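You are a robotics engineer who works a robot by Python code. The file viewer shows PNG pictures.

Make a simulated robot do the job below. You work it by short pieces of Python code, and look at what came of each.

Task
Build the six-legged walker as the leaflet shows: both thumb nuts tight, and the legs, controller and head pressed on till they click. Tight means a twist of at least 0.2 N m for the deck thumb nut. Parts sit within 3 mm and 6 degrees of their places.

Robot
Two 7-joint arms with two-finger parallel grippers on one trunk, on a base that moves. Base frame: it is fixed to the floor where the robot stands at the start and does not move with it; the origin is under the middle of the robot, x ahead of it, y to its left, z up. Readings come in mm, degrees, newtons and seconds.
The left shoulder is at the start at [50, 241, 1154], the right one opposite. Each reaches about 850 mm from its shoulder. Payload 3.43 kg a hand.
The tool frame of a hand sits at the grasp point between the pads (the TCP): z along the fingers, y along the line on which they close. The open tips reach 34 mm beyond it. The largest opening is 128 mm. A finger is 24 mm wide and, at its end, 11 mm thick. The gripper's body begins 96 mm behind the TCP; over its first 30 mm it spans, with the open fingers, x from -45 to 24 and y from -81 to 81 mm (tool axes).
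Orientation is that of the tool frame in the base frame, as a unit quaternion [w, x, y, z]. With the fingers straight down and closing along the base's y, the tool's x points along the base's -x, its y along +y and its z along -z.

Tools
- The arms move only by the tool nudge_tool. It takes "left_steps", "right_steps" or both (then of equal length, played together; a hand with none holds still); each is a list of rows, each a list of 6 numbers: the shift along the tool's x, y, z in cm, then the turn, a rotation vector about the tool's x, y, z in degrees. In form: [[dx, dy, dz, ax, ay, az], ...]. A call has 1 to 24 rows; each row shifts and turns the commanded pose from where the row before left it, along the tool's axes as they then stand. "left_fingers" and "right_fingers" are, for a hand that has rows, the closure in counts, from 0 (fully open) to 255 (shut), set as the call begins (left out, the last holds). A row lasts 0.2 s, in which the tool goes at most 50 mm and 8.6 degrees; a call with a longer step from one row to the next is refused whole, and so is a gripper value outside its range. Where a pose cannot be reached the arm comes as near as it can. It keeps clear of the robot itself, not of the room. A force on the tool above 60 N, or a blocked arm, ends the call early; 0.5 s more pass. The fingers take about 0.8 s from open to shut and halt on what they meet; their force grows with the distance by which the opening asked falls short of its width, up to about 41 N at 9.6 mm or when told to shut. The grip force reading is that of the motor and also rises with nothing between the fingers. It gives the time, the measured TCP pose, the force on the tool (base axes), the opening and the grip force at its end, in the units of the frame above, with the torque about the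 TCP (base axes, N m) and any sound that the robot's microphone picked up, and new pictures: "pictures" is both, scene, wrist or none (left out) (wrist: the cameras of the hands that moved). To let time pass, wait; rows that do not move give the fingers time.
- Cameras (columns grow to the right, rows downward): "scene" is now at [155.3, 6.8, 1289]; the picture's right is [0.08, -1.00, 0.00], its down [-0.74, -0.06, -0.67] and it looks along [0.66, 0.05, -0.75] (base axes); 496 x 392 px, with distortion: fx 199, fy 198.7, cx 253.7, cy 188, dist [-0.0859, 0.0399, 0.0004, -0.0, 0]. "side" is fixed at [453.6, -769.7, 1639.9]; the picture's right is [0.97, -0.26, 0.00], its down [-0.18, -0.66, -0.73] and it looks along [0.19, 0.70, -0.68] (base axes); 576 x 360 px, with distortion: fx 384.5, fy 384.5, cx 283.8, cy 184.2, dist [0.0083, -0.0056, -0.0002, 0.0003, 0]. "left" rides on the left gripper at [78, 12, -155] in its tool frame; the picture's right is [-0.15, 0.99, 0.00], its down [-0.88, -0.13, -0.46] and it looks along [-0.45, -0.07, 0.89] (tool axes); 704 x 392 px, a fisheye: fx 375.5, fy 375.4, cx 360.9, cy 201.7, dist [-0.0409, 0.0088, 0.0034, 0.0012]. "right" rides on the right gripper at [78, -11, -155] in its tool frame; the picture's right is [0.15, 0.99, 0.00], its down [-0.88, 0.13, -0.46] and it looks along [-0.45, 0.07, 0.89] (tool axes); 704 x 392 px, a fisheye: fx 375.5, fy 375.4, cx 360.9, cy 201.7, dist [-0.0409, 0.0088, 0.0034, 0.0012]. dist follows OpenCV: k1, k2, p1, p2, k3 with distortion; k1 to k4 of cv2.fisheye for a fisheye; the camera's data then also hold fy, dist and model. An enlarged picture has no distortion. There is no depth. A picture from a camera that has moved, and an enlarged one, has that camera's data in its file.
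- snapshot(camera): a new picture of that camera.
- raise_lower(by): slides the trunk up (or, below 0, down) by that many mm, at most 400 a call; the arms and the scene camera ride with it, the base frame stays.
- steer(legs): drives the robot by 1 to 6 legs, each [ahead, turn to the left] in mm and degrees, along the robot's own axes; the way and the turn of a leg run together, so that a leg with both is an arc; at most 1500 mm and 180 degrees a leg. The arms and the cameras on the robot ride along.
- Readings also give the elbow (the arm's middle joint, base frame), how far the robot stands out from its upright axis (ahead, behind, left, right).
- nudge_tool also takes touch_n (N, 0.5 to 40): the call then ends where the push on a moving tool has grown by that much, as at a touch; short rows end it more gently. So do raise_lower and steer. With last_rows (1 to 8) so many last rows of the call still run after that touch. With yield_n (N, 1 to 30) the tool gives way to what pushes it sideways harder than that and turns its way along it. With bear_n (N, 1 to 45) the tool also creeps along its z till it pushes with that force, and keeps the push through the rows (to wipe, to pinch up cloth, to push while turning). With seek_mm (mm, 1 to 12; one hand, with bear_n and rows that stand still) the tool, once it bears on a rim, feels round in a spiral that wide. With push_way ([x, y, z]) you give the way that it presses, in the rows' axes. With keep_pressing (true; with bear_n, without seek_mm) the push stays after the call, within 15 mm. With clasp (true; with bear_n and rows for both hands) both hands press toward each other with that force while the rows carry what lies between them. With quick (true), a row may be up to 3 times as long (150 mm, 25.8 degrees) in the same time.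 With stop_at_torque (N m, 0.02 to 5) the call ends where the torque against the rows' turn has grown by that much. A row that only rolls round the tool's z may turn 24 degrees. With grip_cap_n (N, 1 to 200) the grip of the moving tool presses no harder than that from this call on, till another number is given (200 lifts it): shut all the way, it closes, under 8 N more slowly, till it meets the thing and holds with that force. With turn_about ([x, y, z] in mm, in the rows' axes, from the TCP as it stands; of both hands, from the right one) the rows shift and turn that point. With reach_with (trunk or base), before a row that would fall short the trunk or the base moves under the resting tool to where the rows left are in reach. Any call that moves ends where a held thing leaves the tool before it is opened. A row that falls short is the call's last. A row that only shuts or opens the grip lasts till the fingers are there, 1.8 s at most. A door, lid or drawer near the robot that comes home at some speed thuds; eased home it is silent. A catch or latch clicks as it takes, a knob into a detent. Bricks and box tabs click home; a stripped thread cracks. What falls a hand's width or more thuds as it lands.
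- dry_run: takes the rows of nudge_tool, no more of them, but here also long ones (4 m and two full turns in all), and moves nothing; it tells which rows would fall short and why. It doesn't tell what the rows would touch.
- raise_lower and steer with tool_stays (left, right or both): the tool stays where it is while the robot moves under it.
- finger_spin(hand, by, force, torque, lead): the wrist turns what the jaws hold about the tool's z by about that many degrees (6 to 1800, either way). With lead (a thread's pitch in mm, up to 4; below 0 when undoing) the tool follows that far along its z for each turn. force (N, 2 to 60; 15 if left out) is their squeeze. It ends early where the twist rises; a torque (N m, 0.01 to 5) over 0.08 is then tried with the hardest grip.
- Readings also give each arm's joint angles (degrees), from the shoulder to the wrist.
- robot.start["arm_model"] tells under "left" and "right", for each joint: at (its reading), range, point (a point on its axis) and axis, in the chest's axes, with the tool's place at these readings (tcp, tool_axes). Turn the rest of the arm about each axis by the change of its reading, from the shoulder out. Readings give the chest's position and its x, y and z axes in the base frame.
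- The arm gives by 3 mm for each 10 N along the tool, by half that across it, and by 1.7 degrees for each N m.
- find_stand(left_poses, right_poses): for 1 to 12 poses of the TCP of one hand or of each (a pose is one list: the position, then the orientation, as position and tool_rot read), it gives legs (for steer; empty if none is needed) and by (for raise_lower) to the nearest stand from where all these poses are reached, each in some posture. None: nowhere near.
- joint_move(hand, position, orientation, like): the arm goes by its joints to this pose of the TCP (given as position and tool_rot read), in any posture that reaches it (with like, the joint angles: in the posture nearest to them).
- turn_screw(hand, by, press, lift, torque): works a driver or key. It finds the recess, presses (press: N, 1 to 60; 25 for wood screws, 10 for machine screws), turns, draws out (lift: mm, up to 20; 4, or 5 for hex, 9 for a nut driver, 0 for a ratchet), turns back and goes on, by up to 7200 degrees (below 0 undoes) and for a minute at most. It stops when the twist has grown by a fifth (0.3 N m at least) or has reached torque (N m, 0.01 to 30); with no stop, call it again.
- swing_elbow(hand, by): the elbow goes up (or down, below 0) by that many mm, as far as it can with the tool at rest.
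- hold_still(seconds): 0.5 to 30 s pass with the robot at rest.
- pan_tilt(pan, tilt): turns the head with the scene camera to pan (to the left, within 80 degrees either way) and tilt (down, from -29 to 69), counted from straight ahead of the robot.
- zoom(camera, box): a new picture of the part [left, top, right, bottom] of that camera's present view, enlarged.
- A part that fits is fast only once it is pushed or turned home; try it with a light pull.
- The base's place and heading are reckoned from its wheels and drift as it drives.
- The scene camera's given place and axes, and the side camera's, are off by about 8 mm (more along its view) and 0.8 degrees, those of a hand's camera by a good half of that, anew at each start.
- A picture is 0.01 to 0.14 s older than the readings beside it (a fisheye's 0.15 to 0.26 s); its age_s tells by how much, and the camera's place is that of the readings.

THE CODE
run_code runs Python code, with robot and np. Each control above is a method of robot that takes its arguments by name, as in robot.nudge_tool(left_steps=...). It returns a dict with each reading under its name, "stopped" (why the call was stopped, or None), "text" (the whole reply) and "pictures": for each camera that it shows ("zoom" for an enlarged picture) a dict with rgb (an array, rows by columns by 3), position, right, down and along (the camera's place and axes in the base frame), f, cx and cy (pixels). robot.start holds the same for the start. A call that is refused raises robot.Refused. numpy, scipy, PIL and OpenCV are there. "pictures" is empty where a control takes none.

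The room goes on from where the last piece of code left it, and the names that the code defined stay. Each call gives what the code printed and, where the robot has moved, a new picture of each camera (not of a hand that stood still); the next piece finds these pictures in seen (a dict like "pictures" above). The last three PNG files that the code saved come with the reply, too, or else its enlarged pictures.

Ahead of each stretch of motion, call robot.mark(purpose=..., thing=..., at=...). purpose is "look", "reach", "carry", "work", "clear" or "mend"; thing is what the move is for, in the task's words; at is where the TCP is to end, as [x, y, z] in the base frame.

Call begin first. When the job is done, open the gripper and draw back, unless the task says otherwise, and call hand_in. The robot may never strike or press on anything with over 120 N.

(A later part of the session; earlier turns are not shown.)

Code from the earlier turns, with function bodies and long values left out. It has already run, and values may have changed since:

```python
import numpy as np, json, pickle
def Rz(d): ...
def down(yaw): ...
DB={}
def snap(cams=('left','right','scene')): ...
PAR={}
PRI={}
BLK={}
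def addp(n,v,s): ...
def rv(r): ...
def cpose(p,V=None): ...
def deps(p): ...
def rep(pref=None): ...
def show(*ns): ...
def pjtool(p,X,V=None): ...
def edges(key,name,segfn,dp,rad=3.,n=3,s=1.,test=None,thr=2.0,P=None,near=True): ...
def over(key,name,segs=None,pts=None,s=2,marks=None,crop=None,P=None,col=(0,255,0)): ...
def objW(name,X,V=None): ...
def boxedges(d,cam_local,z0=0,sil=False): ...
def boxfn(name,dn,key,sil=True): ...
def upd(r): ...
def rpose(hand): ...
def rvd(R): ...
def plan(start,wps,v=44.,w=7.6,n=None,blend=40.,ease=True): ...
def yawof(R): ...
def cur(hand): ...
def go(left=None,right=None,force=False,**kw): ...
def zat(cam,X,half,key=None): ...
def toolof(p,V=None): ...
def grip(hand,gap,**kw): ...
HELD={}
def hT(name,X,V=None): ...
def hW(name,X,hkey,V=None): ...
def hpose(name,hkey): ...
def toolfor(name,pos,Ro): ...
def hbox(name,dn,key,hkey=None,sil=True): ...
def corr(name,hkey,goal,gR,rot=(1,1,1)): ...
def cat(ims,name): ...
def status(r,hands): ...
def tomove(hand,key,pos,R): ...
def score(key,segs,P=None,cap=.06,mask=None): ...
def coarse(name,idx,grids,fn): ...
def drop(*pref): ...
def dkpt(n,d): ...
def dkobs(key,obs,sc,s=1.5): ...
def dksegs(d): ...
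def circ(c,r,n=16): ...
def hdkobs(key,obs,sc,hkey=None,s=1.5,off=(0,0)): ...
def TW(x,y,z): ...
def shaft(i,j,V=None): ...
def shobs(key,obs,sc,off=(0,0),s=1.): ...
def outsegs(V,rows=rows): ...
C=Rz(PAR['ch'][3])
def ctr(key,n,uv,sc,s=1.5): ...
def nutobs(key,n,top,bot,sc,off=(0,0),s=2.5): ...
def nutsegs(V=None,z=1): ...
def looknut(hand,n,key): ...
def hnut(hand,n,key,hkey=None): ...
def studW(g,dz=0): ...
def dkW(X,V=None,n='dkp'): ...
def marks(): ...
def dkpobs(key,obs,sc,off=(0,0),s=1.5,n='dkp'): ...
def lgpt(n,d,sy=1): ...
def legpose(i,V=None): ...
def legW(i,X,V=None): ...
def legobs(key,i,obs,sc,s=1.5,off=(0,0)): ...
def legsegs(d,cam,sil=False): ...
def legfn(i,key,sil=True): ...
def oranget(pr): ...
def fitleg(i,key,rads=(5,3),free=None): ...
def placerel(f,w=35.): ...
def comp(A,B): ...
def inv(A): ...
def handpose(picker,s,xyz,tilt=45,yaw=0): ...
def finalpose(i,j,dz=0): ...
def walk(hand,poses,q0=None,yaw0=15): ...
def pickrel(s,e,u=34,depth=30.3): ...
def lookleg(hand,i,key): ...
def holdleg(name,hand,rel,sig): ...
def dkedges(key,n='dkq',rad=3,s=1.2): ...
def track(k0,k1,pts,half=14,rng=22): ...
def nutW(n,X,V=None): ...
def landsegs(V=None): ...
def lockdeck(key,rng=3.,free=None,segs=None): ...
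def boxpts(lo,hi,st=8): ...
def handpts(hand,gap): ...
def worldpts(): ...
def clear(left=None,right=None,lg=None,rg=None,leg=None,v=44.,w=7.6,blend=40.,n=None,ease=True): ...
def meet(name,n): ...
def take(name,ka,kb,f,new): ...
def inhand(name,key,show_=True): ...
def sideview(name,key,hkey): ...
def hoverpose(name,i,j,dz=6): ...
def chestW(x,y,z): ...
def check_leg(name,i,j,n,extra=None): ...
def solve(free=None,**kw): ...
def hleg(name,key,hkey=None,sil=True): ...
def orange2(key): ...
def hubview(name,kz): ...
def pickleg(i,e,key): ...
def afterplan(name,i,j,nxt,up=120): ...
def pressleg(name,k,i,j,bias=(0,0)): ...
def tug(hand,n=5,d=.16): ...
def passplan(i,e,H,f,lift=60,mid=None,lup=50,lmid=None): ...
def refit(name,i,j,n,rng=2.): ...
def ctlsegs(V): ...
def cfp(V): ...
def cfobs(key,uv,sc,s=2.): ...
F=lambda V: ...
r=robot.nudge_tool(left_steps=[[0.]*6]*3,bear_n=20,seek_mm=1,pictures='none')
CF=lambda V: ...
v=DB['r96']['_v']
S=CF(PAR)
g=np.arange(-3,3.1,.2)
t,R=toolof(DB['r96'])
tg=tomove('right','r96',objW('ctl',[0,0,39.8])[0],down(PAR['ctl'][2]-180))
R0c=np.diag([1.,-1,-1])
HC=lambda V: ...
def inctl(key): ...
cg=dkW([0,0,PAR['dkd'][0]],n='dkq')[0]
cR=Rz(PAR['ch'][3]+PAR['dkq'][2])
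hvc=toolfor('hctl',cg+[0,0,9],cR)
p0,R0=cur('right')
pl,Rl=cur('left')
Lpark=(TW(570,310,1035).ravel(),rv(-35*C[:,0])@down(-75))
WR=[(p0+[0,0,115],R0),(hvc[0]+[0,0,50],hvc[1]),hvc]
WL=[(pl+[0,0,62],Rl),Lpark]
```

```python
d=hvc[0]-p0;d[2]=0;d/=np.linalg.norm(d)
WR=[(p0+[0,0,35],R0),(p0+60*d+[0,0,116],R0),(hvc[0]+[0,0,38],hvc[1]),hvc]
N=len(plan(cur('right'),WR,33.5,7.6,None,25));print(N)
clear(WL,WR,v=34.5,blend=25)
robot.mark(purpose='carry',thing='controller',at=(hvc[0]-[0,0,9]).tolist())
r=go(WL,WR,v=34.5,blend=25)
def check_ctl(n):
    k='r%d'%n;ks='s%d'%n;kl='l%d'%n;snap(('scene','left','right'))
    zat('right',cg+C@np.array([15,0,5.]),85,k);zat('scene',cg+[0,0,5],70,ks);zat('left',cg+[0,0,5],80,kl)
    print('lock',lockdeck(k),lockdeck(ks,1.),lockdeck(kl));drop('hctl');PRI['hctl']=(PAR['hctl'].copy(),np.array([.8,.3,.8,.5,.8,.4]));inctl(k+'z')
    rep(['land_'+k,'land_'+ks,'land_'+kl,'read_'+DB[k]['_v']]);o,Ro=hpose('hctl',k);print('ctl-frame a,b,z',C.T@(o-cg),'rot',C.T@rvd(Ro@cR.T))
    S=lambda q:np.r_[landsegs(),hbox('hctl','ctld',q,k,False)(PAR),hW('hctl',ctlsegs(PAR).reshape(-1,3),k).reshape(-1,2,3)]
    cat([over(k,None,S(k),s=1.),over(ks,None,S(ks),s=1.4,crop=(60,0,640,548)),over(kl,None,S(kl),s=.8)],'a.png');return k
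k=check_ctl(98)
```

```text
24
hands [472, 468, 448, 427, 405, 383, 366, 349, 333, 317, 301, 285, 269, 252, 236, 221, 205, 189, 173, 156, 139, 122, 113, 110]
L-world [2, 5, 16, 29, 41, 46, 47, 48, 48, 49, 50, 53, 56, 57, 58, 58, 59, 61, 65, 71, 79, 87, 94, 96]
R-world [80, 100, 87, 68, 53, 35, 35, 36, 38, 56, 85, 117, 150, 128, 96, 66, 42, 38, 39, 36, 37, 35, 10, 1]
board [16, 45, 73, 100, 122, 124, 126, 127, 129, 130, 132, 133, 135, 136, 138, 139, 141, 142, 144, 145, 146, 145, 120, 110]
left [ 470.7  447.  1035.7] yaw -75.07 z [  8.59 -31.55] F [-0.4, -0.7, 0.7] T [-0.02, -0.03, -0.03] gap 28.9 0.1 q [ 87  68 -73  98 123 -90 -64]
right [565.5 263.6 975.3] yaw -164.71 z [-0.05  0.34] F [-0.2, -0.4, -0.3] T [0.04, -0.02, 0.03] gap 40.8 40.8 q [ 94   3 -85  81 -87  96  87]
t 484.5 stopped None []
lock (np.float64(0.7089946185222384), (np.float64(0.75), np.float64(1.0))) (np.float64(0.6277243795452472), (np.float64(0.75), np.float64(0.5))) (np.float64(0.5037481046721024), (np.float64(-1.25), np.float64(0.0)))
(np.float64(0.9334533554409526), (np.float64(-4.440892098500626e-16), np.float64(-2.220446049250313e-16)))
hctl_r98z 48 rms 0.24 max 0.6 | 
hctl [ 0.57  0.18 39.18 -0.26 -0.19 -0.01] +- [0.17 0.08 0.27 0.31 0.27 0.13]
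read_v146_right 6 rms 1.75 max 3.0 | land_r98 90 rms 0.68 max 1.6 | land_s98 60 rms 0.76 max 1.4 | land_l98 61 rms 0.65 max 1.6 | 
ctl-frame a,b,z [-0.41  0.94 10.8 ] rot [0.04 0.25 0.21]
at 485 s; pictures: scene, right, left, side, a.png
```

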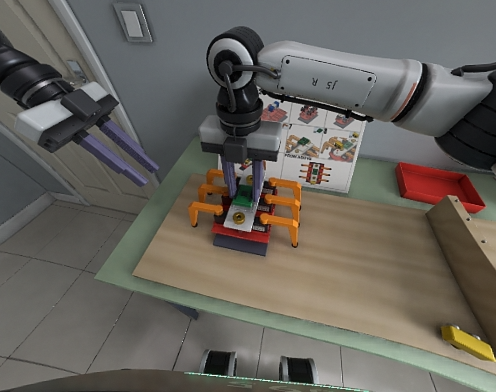

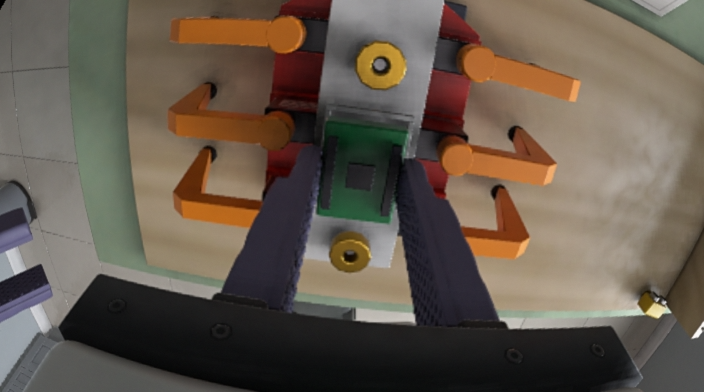

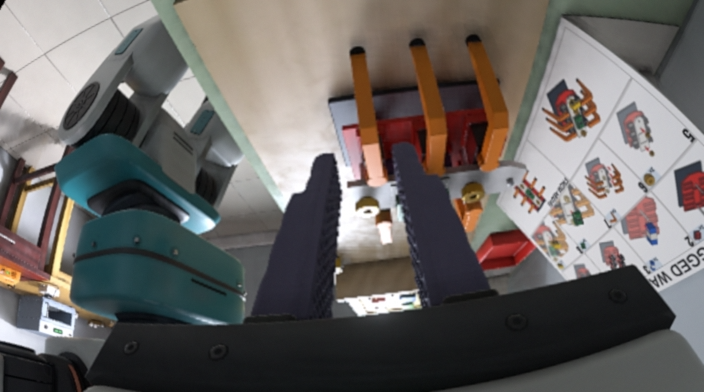

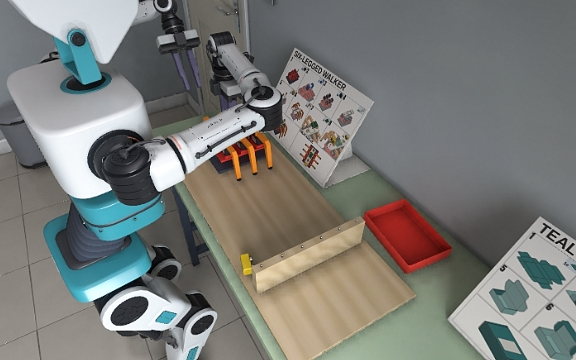

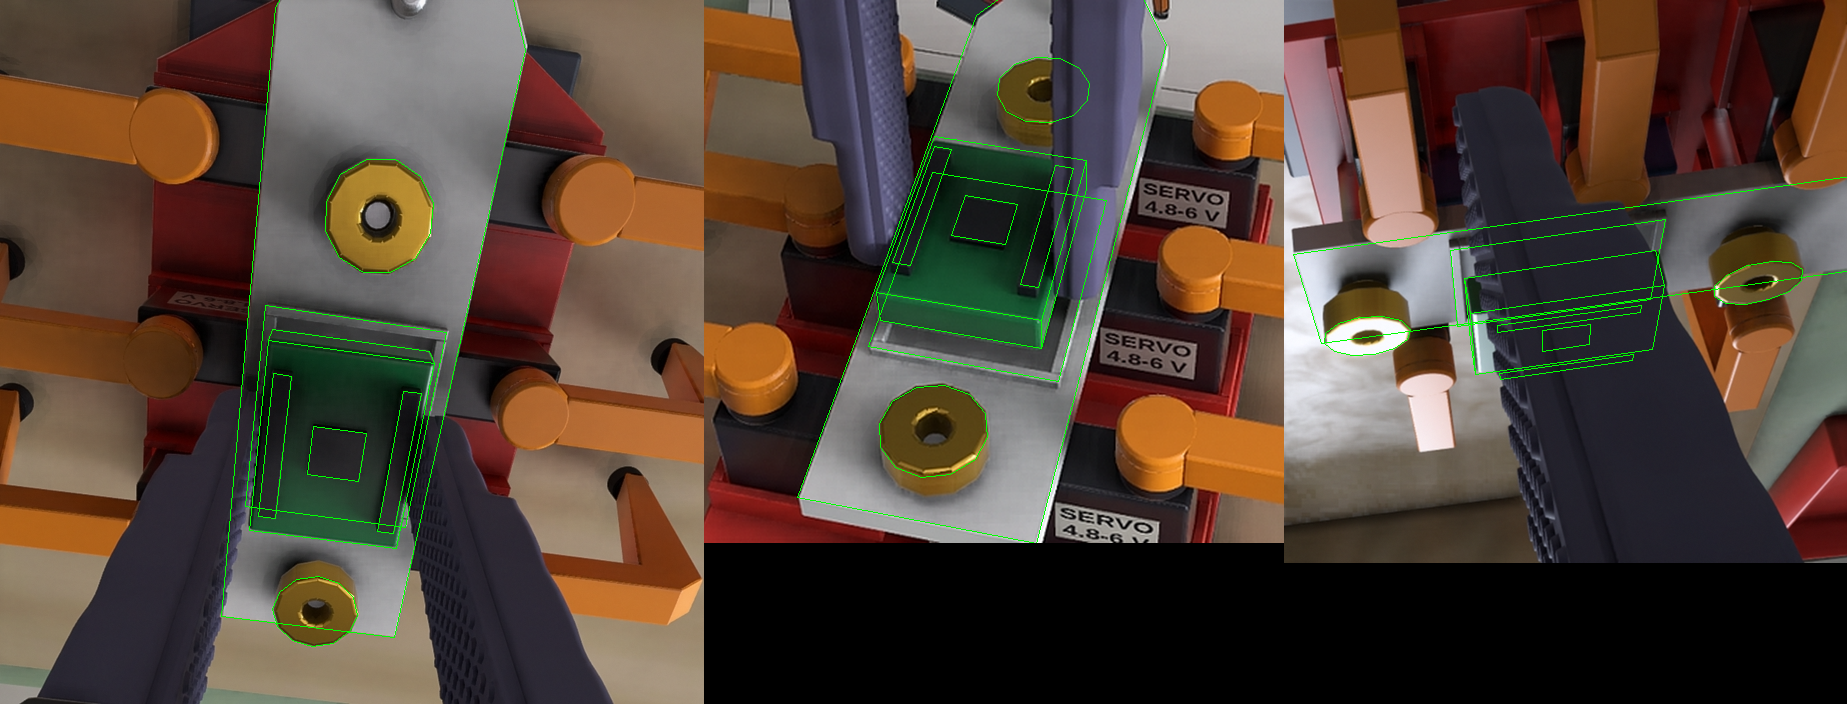

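```python
p1,R1=corr('hctl',k,cg+[0,0,5.],cR);print(p1-cur('right')[0])
go(right=[(p1,R1)],n=2,pictures='none')
k=check_ctl(99)
```

```text
[ 0.47 -0.82 -5.81]
right [566.4 260.8 970. ] yaw -165.18 z [-0.03  0.23] F [-0.2, -0.4, 0.0] T [-0.01, -0.02, -0.03] gap 40.8 41.1 q [ 94   3 -85  81 -87  95  88]
t 485.2 stopped None []
lock (np.float64(0.6747937009073375), (np.float64(-1.0), np.float64(0.25))) (np.float64(0.6576560100456093), (np.float64(0.75), np.float64(0.5))) (np.float64(0.4962870247892449), (np.float64(-1.25), np.float64(-0.75)))
(np.float64(0.9517307046226045), (np.float64(-4.440892098500626e-16), np.float64(-2.220446049250313e-16)))
hctl_r99z 48 rms 0.24 max 0.6 | 
hctl [ 0.59  0.21 39.05 -0.27 -0.19 -0.02] +- [0.17 0.08 0.27 0.32 0.27 0.13]
read_v149_right 6 rms 0.92 max 1.7 | land_r99 80 rms 0.66 max 1.8 | land_s99 65 rms 0.78 max 1.5 | land_l99 62 rms 0.75 max 1.8 | 
ctl-frame a,b,z [-0.71  0.05  4.01] rot [ 0.02  0.17 -0.19]
at 485 s; pictures: scene, right, side, a.png
```

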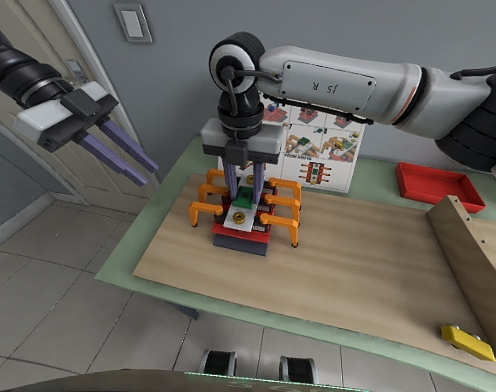

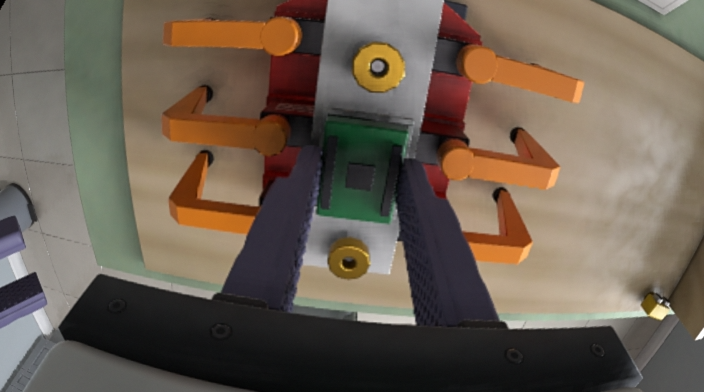

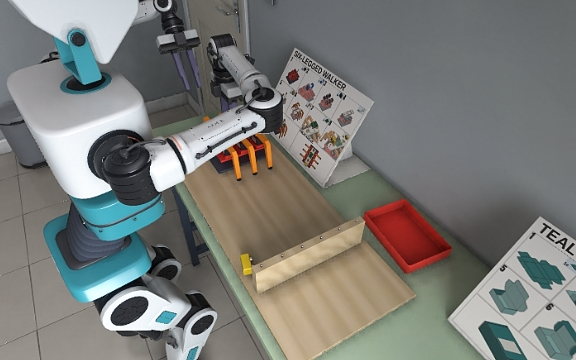

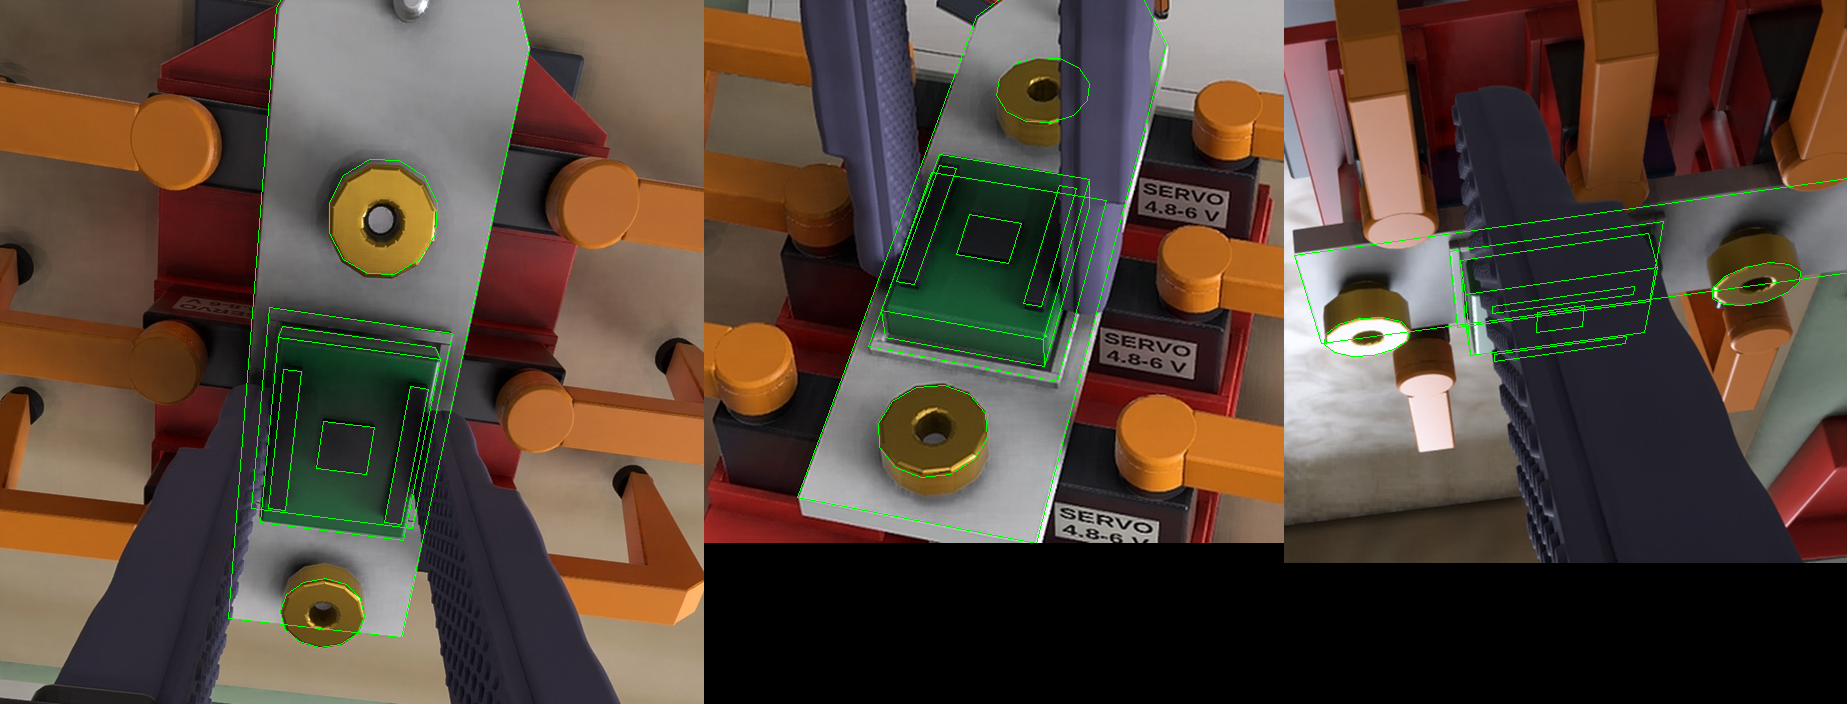

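```python
robot.mark(purpose='work',thing='controller',at=(cur('right')[0]-[0,0,4]).tolist())
p0,R0=cur('right');dt=R0.T@(C@np.array([.6,0,0.]))/10
r=robot.nudge_tool(right_steps=[[*dt,0,0,0]],pictures='none');upd(r);status(r,['right'])
r=robot.nudge_tool(right_steps=[[0.]*6]*3,bear_n=20,seek_mm=2,pictures='none');upd(r);status(r,['right'])
k=check_ctl(100)
```

```text
right [567.  262.2 969.9] yaw -165.18 z [-0.03  0.23] F [0.5, 1.2, -0.7] T [-0.01, 0.01, 0.03] gap 40.8 40.5 q [ 94   3 -85  81 -87  95  87]
t 485.8 stopped None []
right [565.5 262.6 967. ] yaw -165.07 z [-0.01  0.11] F [-1.8, -0.7, -0.4] T [-0.04, 0.01, -0.01] gap 40.8 41.8 q [ 93   3 -86  81 -87  95  87]
t 487.5 stopped stopped in row 3 (right hand): it sank and bears again, or is held from two sides; the commanded pose is now the measured one ['the right tool went since the first touch: [-0.4, -0.3, -0.8]', 'heard: snap']
lock (np.float64(0.6961746163016305), (np.float64(1.25), np.float64(-1.0))) (np.float64(0.6521598692452337), (np.float64(0.75), np.float64(0.5))) (np.float64(0.4985029501302208), (np.float64(0.0), np.float64(-1.0)))
(np.float64(0.950450969960173), (np.float64(-4.440892098500626e-16), np.float64(-2.220446049250313e-16)))
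hctl_r100z 48 rms 0.27 max 0.7 | 
hctl [ 0.59  0.22 39.03 -0.32 -0.21 -0.03] +- [0.17 0.08 0.27 0.32 0.27 0.13]
read_v152_right 6 rms 1.49 max 2.7 | land_r100 81 rms 0.77 max 1.8 | land_s100 67 rms 0.72 max 1.5 | land_l100 61 rms 0.68 max 1.5 | 
ctl-frame a,b,z [ 0.21 -0.44  0.58] rot [-0.21  0.2  -0.15]
at 487 s; pictures: scene, right, side, a.png
```

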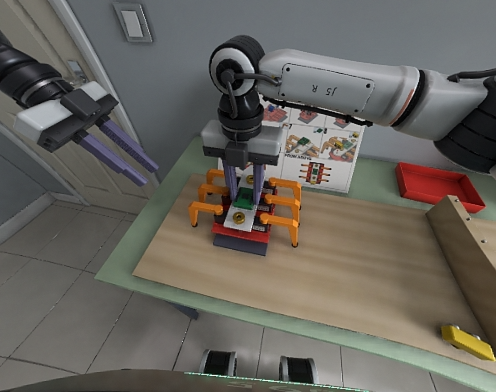

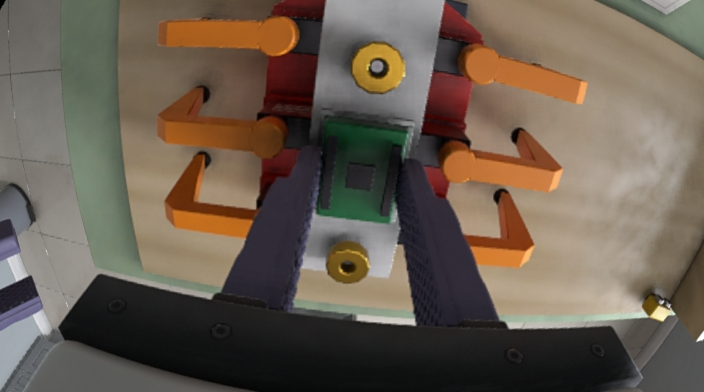

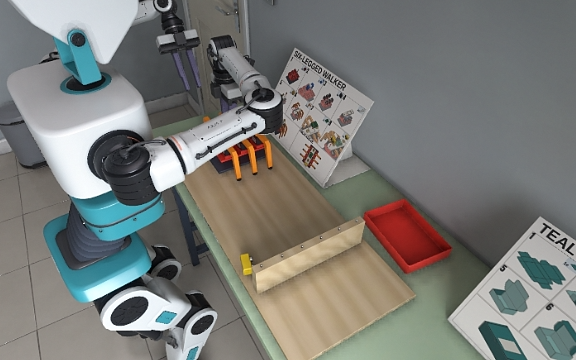

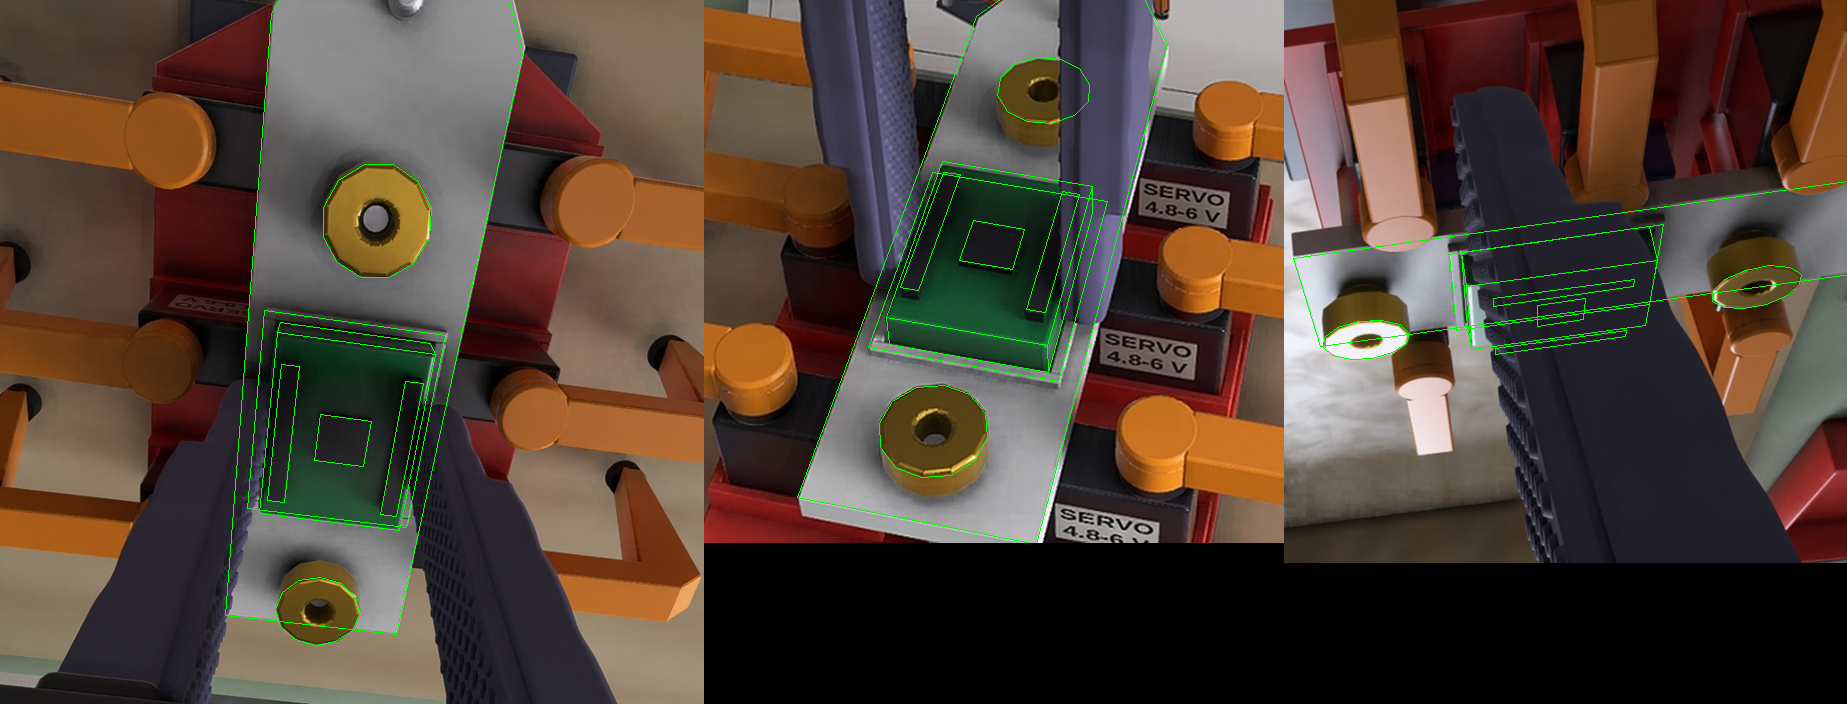

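```python
robot.mark(purpose='clear',thing='controller',at=(cur('right')[0]+[0,0,45]).tolist())
grip('right',49,pictures='none');snap(('scene','side','right'))
print({k:PAR[k] for k in PAR if k.startswith(('hd','head'))},[b for b in BLK if b.startswith('head')])
hc=objW('head',[0,0,16])[0]
zat('scene',hc,42,'s101h');zat('side',hc,42,'d101h');zat('right',hc,45,'r101h')
cat([over(q,None,None,s=1.1) for q in('s101h','d101h','r101h')],'a.png')
```

```text
right [566.7 262.4 967. ] yaw -165.07 z [-0.01  0.11] F [0.2, 0.2, 0.5] T [-0.02, -0.01, 0.01] gap 48.7 0.0 q [ 93   3 -86  81 -87  95  87]
t 488.2 stopped None []
{'head': array([ 517.75, -198.77,   -0.32]), 'hdd': array([20.76, 47.09, 30.91,  9.26]), 'hdk': array([ 0.2 ,  0.09, 41.12, -0.09,  0.39,  0.09])} ['headpt_r13h', 'headpt_r1a', 'headpt_s1a']
at 488 s; pictures: scene, right, side, a.png
```

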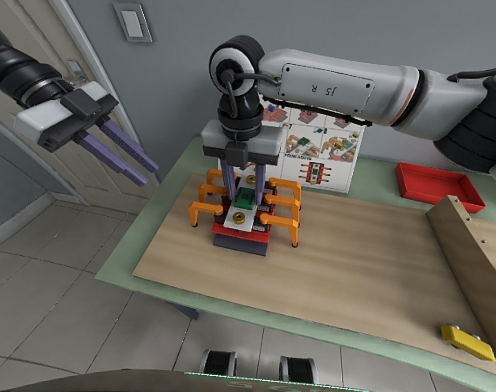

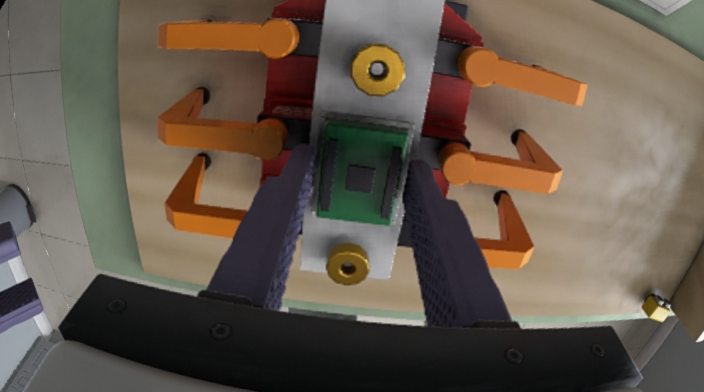

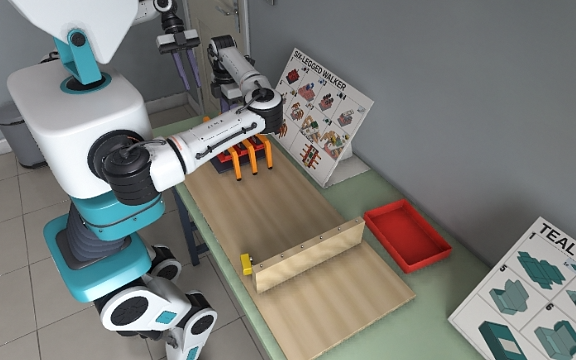

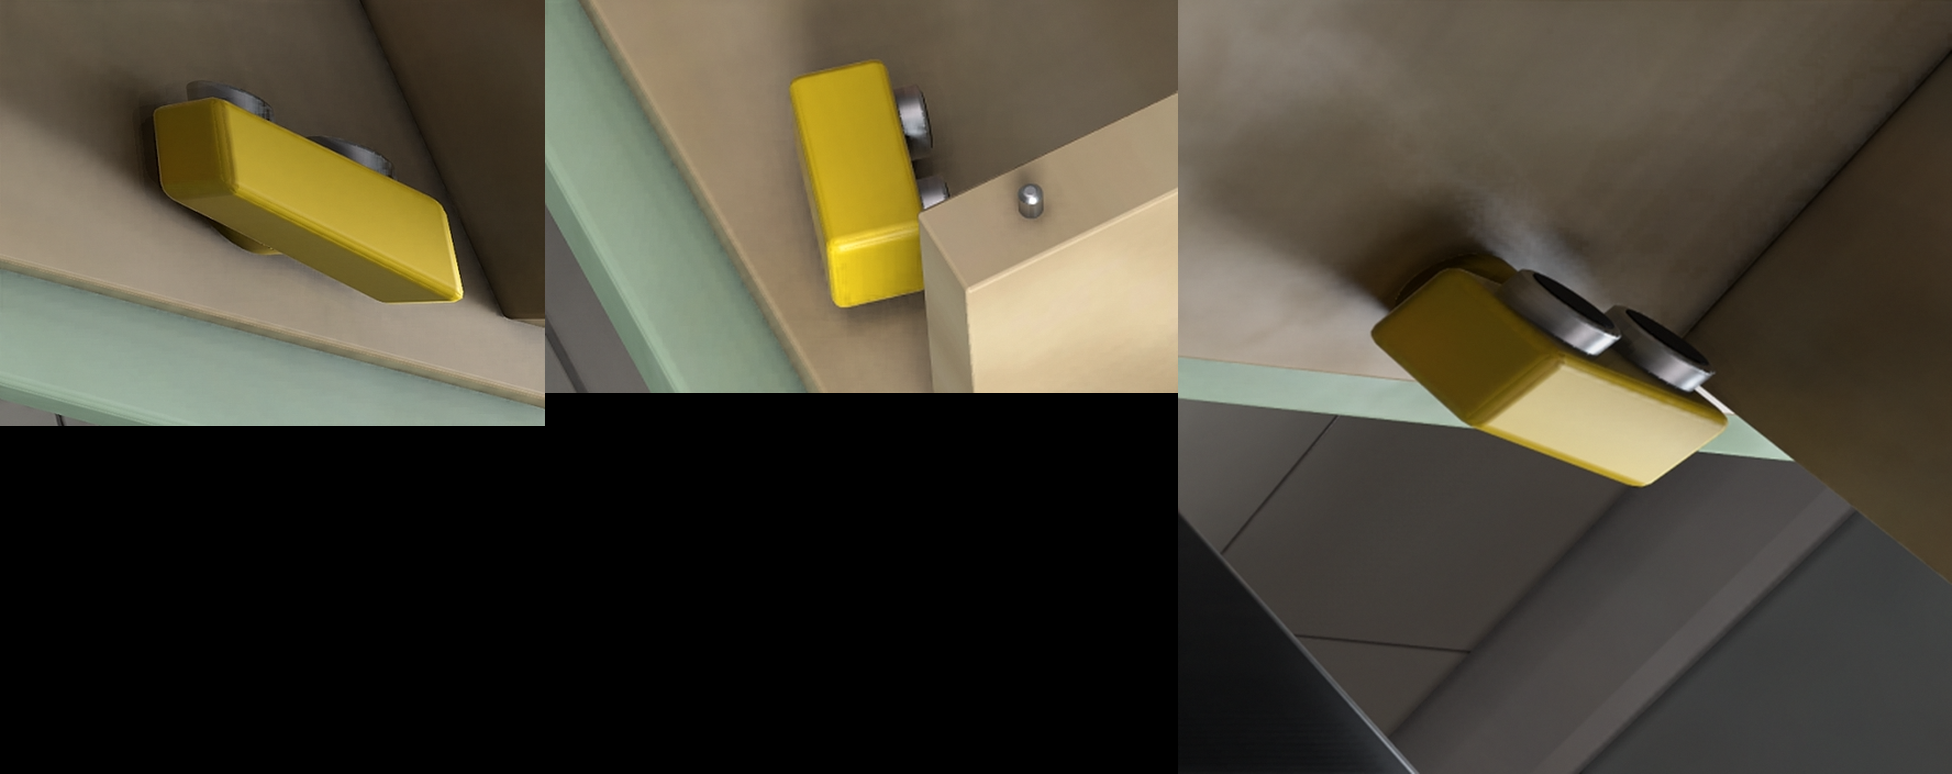

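```python
addp('hdn',np.array([0.,12.]),np.array([2.,2.]))
def hdbox(V,loc=None,sil=False):
    d=V['hdd'];E=boxedges(np.array([d[0],d[1],d[2]-d[3]]),loc-[0,0,d[3]],sil=sil).reshape(-1,3)
    return E
def hdsegs(loc,sil=False,neck=True):
    E=hdbox(PAR,loc,sil);a=np.linspace(0,2*np.pi,25)
    def f(V):
        d=V['hdd'];X=E*[d[0]/2,d[1]/2,d[2]-d[3]]+[0,0,d[3]]
        if neck:
            c=np.c_[V['hdn'][0]+V['hdn'][1]*np.cos(a),V['hdn'][1]*np.sin(a),0*a];X=np.r_[X,np.stack([c[:-1],c[1:]],1).reshape(-1,3)]
        return X
    return f
def headfn(key,sil=False,neck=True):
    o,_=cpose(DB[key]);c=PAR['head'];loc=Rz(-c[2])@(o-[c[0],c[1],PAR['bz'][0]]);f=hdsegs(loc,sil,neck)
    return lambda V:objW('head',f(V),V).reshape(-1,2,3)
for q in('s101h','r101h'): solve([deps(DB[q])[1]])
cat([over(q,None,headfn(q)(PAR),s=1.1) for q in('s101h','d101h','r101h')],'a.png')
hpk=objW('head',[0,0,47.5])[0];Rh=down(PAR['head'][2]-180);hhv=hpk+[0,0,28];p0,R0=cur('right')
WR=[(p0+[0,0,42],R0),(hhv*.85+p0*.15+[0,0,75],Rh),(hhv+[0,0,35],Rh),(hhv,Rh)]
clear(right=WR+[(hpk,Rh)],rg=58,v=38,blend=30);go(right=WR+[(hpk,Rh)],v=38,blend=30,dry=True)
```

```text
hands [110, 126, 151, 177, 206, 236, 268, 300, 333, 367, 400, 434, 467, 495, 522, 530, 530, 530]
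L-world [96, 96, 96, 96, 96, 96, 96, 96, 96, 96, 96, 96, 96, 96, 96, 96, 96, 96]
R-world [1, 27, 33, 31, 34, 33, 32, 51, 83, 118, 150, 116, 84, 51, 22, 9, 8, 8]
board [111, 137, 142, 141, 139, 137, 136, 134, 132, 131, 129, 127, 123, 103, 82, 50, 23, 14]
18 rows right hand would fall short: row 12, 13, 14, 15, 16, 17 (row 12: joint 4 at its end (1 is at the shoulder); short by 8.0 mm and 0.0 degrees; the last pose is in reach with the trunk moved by -200.0 mm; with reach_with the robot looks for a place from which the rows are in reach)
right sim [ 125.85  108.88 -132.49  144.   -100.39   94.88   63.02] 20.402358324572052
at 488 s; pictures: scene, side, a.png
```

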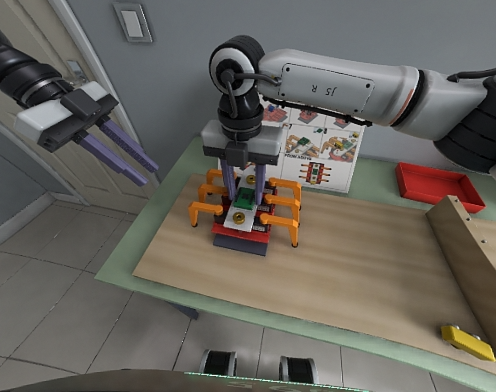

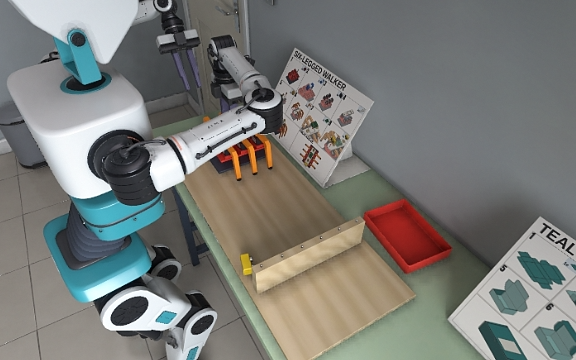

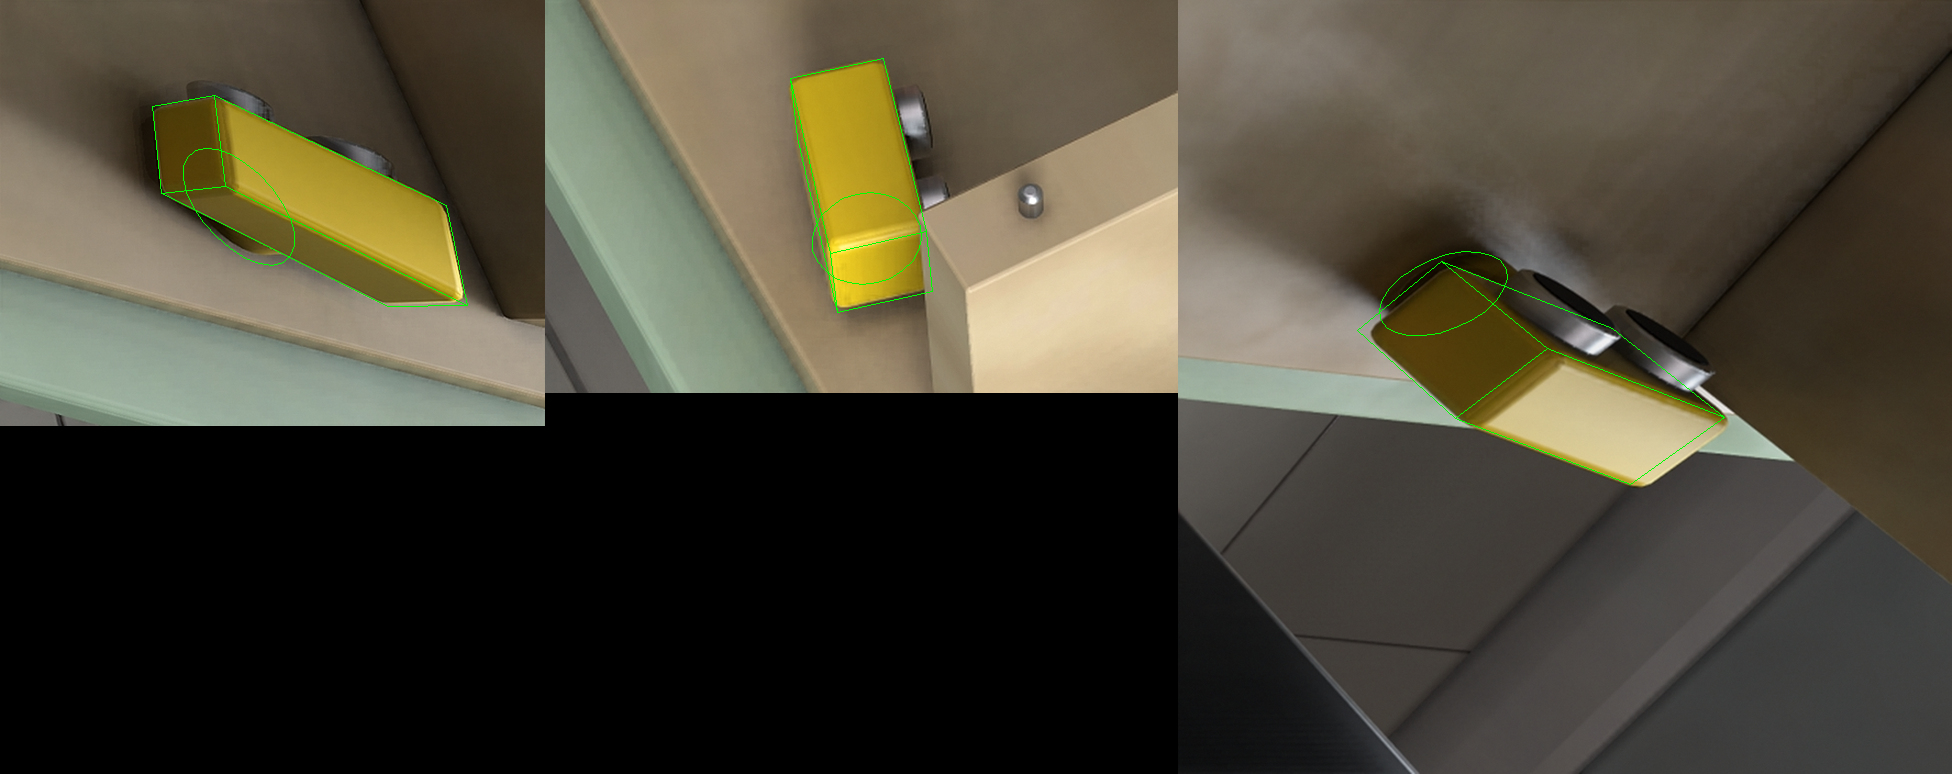

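```python
def headrel(t):
    R=rv(np.array([0,t,0.]))@down(180);return np.array([0,0,21.])-26*R[:,2],R
def headpose(): return objW('head',[0,0,0])[0],Rz(PAR['head'][2])
for t in(8,11,14):
    hpk,Rh=comp(headpose(),headrel(t));hhv=hpk-28*Rh[:,2];print(t,Rh[:,2],hpk)
    WR=[(p0+[0,0,42],R0),(hhv*.85+p0*.15+[10,0,75],Rh),(hhv-35*Rh[:,2],Rh),(hhv,Rh)]
    clear(right=WR+[(hpk,Rh)],rg=55,v=38,blend=30);go(right=WR+[(hpk,Rh)],v=38,blend=30,dry=True)
```

```text
8 [-0.14  0.   -0.99] [ 521.37 -198.79  877.86]
hands [110, 126, 152, 179, 209, 239, 271, 304, 337, 370, 404, 439, 472, 498, 524, 531, 531, 531]
L-world [96, 96, 96, 96, 96, 96, 96, 96, 96, 96, 96, 96, 96, 96, 96, 96, 96, 96]
R-world [1, 27, 32, 31, 34, 32, 32, 53, 85, 120, 147, 114, 81, 49, 21, 7, 8, 8]
board [111, 136, 142, 140, 138, 136, 134, 133, 131, 129, 127, 125, 120, 101, 79, 48, 21, 12]
18 rows every row is in reach
right sim [  91.68  101.37 -103.09  142.58  -92.03   86.67   65.15] 0.004627538981727269
11 [-0.19  0.   -0.98] [ 522.71 -198.8   877.64]
hands [110, 126, 152, 179, 209, 240, 272, 305, 338, 371, 405, 440, 473, 499, 525, 532, 532, 532]
L-world [96, 96, 96, 96, 96, 96, 96, 96, 96, 96, 96, 96, 96, 96, 96, 96, 96, 96]
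R-world [1, 26, 32, 31, 34, 32, 31, 53, 85, 120, 147, 113, 80, 48, 20, 7, 7, 8]
board [111, 136, 142, 140, 138, 136, 134, 132, 130, 128, 126, 124, 120, 100, 78, 47, 20, 11]
18 rows every row is in reach
right sim [  91.34   99.6  -102.83  139.81  -89.03   87.54   63.96] 0.004627639637679285
14 [-0.24  0.   -0.97] [ 524.04 -198.8   877.34]
hands [110, 126, 152, 180, 210, 241, 273, 306, 339, 373, 407, 441, 474, 500, 526, 533, 533, 533]
L-world [96, 96, 96, 96, 96, 96, 96, 96, 96, 96, 96, 96, 96, 96, 96, 96, 96, 96]
R-world [1, 26, 32, 30, 34, 32, 31, 53, 85, 120, 147, 113, 80, 47, 19, 6, 6, 5]
board [111, 136, 142, 140, 138, 136, 133, 131, 129, 127, 126, 124, 119, 99, 77, 46, 19, 10]
18 rows every row is in reach
right sim [  90.95   97.85 -102.71  137.01  -86.21   88.43   62.74] 0.004628067883335812
at 488 s; pictures: scene, side
```

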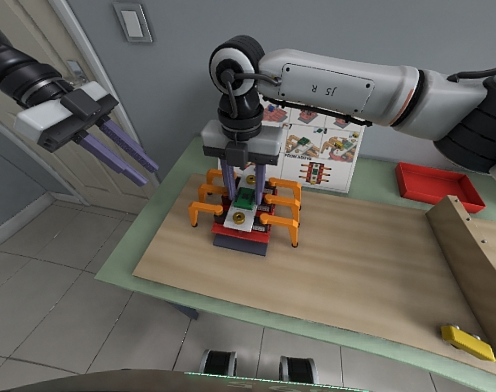

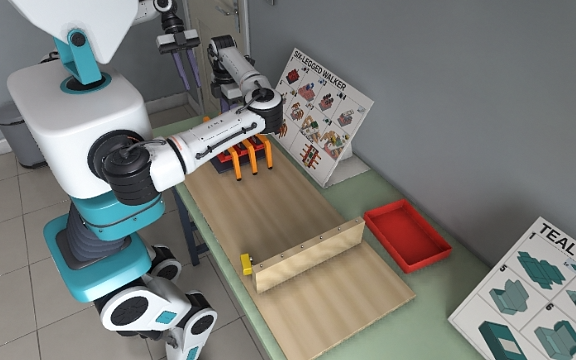

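```python
hpk,Rh=comp(headpose(),headrel(10));hhv=hpk-36*Rh[:,2]+[0,2,0]
go(right=[(p0+[0,0,36],R0)],v=24,pictures='none')
WR=[(hhv*.85+p0*.15+[10,0,65],Rh),(hhv-25*Rh[:,2],Rh),(hhv,Rh)]
clear(right=WR,rg=55,v=40,blend=40)
robot.mark(purpose='reach',thing='head',at=hpk.tolist())
go(right=WR,v=40,blend=40,rg=55)
zat('right',objW('head',[0,0,20])[0],48,'r102');solve([DB['r102']['_v']])
zat('right',objW('head',[0,-25,50])[0],75,'r102w')
RK=np.array([[[438,-381.5,916],[520,-381.5,916]],[[438,-381.5,916],[438,-381.5,831]],[[438,-381.5,831],[520,-381.5,831]],[[438,-381.5,916],[438,-403,916]]])@Rz(15).T
cat([over('r102',None,headfn('r102')(PAR),s=1.2),over('r102w',None,RK,s=1.2)],'a.png')
```

```text
right [ 567.2  261.3 1002.2] yaw -165.07 z [-0.01  0.11] F [-0.3, -0.3, -0.6] T [0.0, 0.0, 0.0] gap 48.7 0.2 q [ 97   2 -83  80 -85  98  87]
t 489.3 stopped None []
hands [133, 155, 185, 217, 251, 285, 320, 356, 391, 428, 463, 492, 520, 529, 530]
L-world [96, 96, 96, 96, 96, 96, 96, 96, 96, 96, 96, 96, 96, 96, 96]
R-world [27, 26, 25, 28, 26, 35, 67, 103, 141, 123, 88, 54, 25, 13, 9]
board [137, 135, 133, 132, 130, 128, 126, 125, 123, 121, 118, 101, 78, 56, 47]
right [ 525.9 -195.4  913.9] yaw 179.54 z [-9.93  0.04] F [-0.1, -0.5, -0.1] T [0.02, -0.01, 0.02] gap 54.8 0.0 q [ 77 100 -81 141 -82  90  65]
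t 492.9 stopped None []
at 493 s; pictures: scene, right, side, a.png
```

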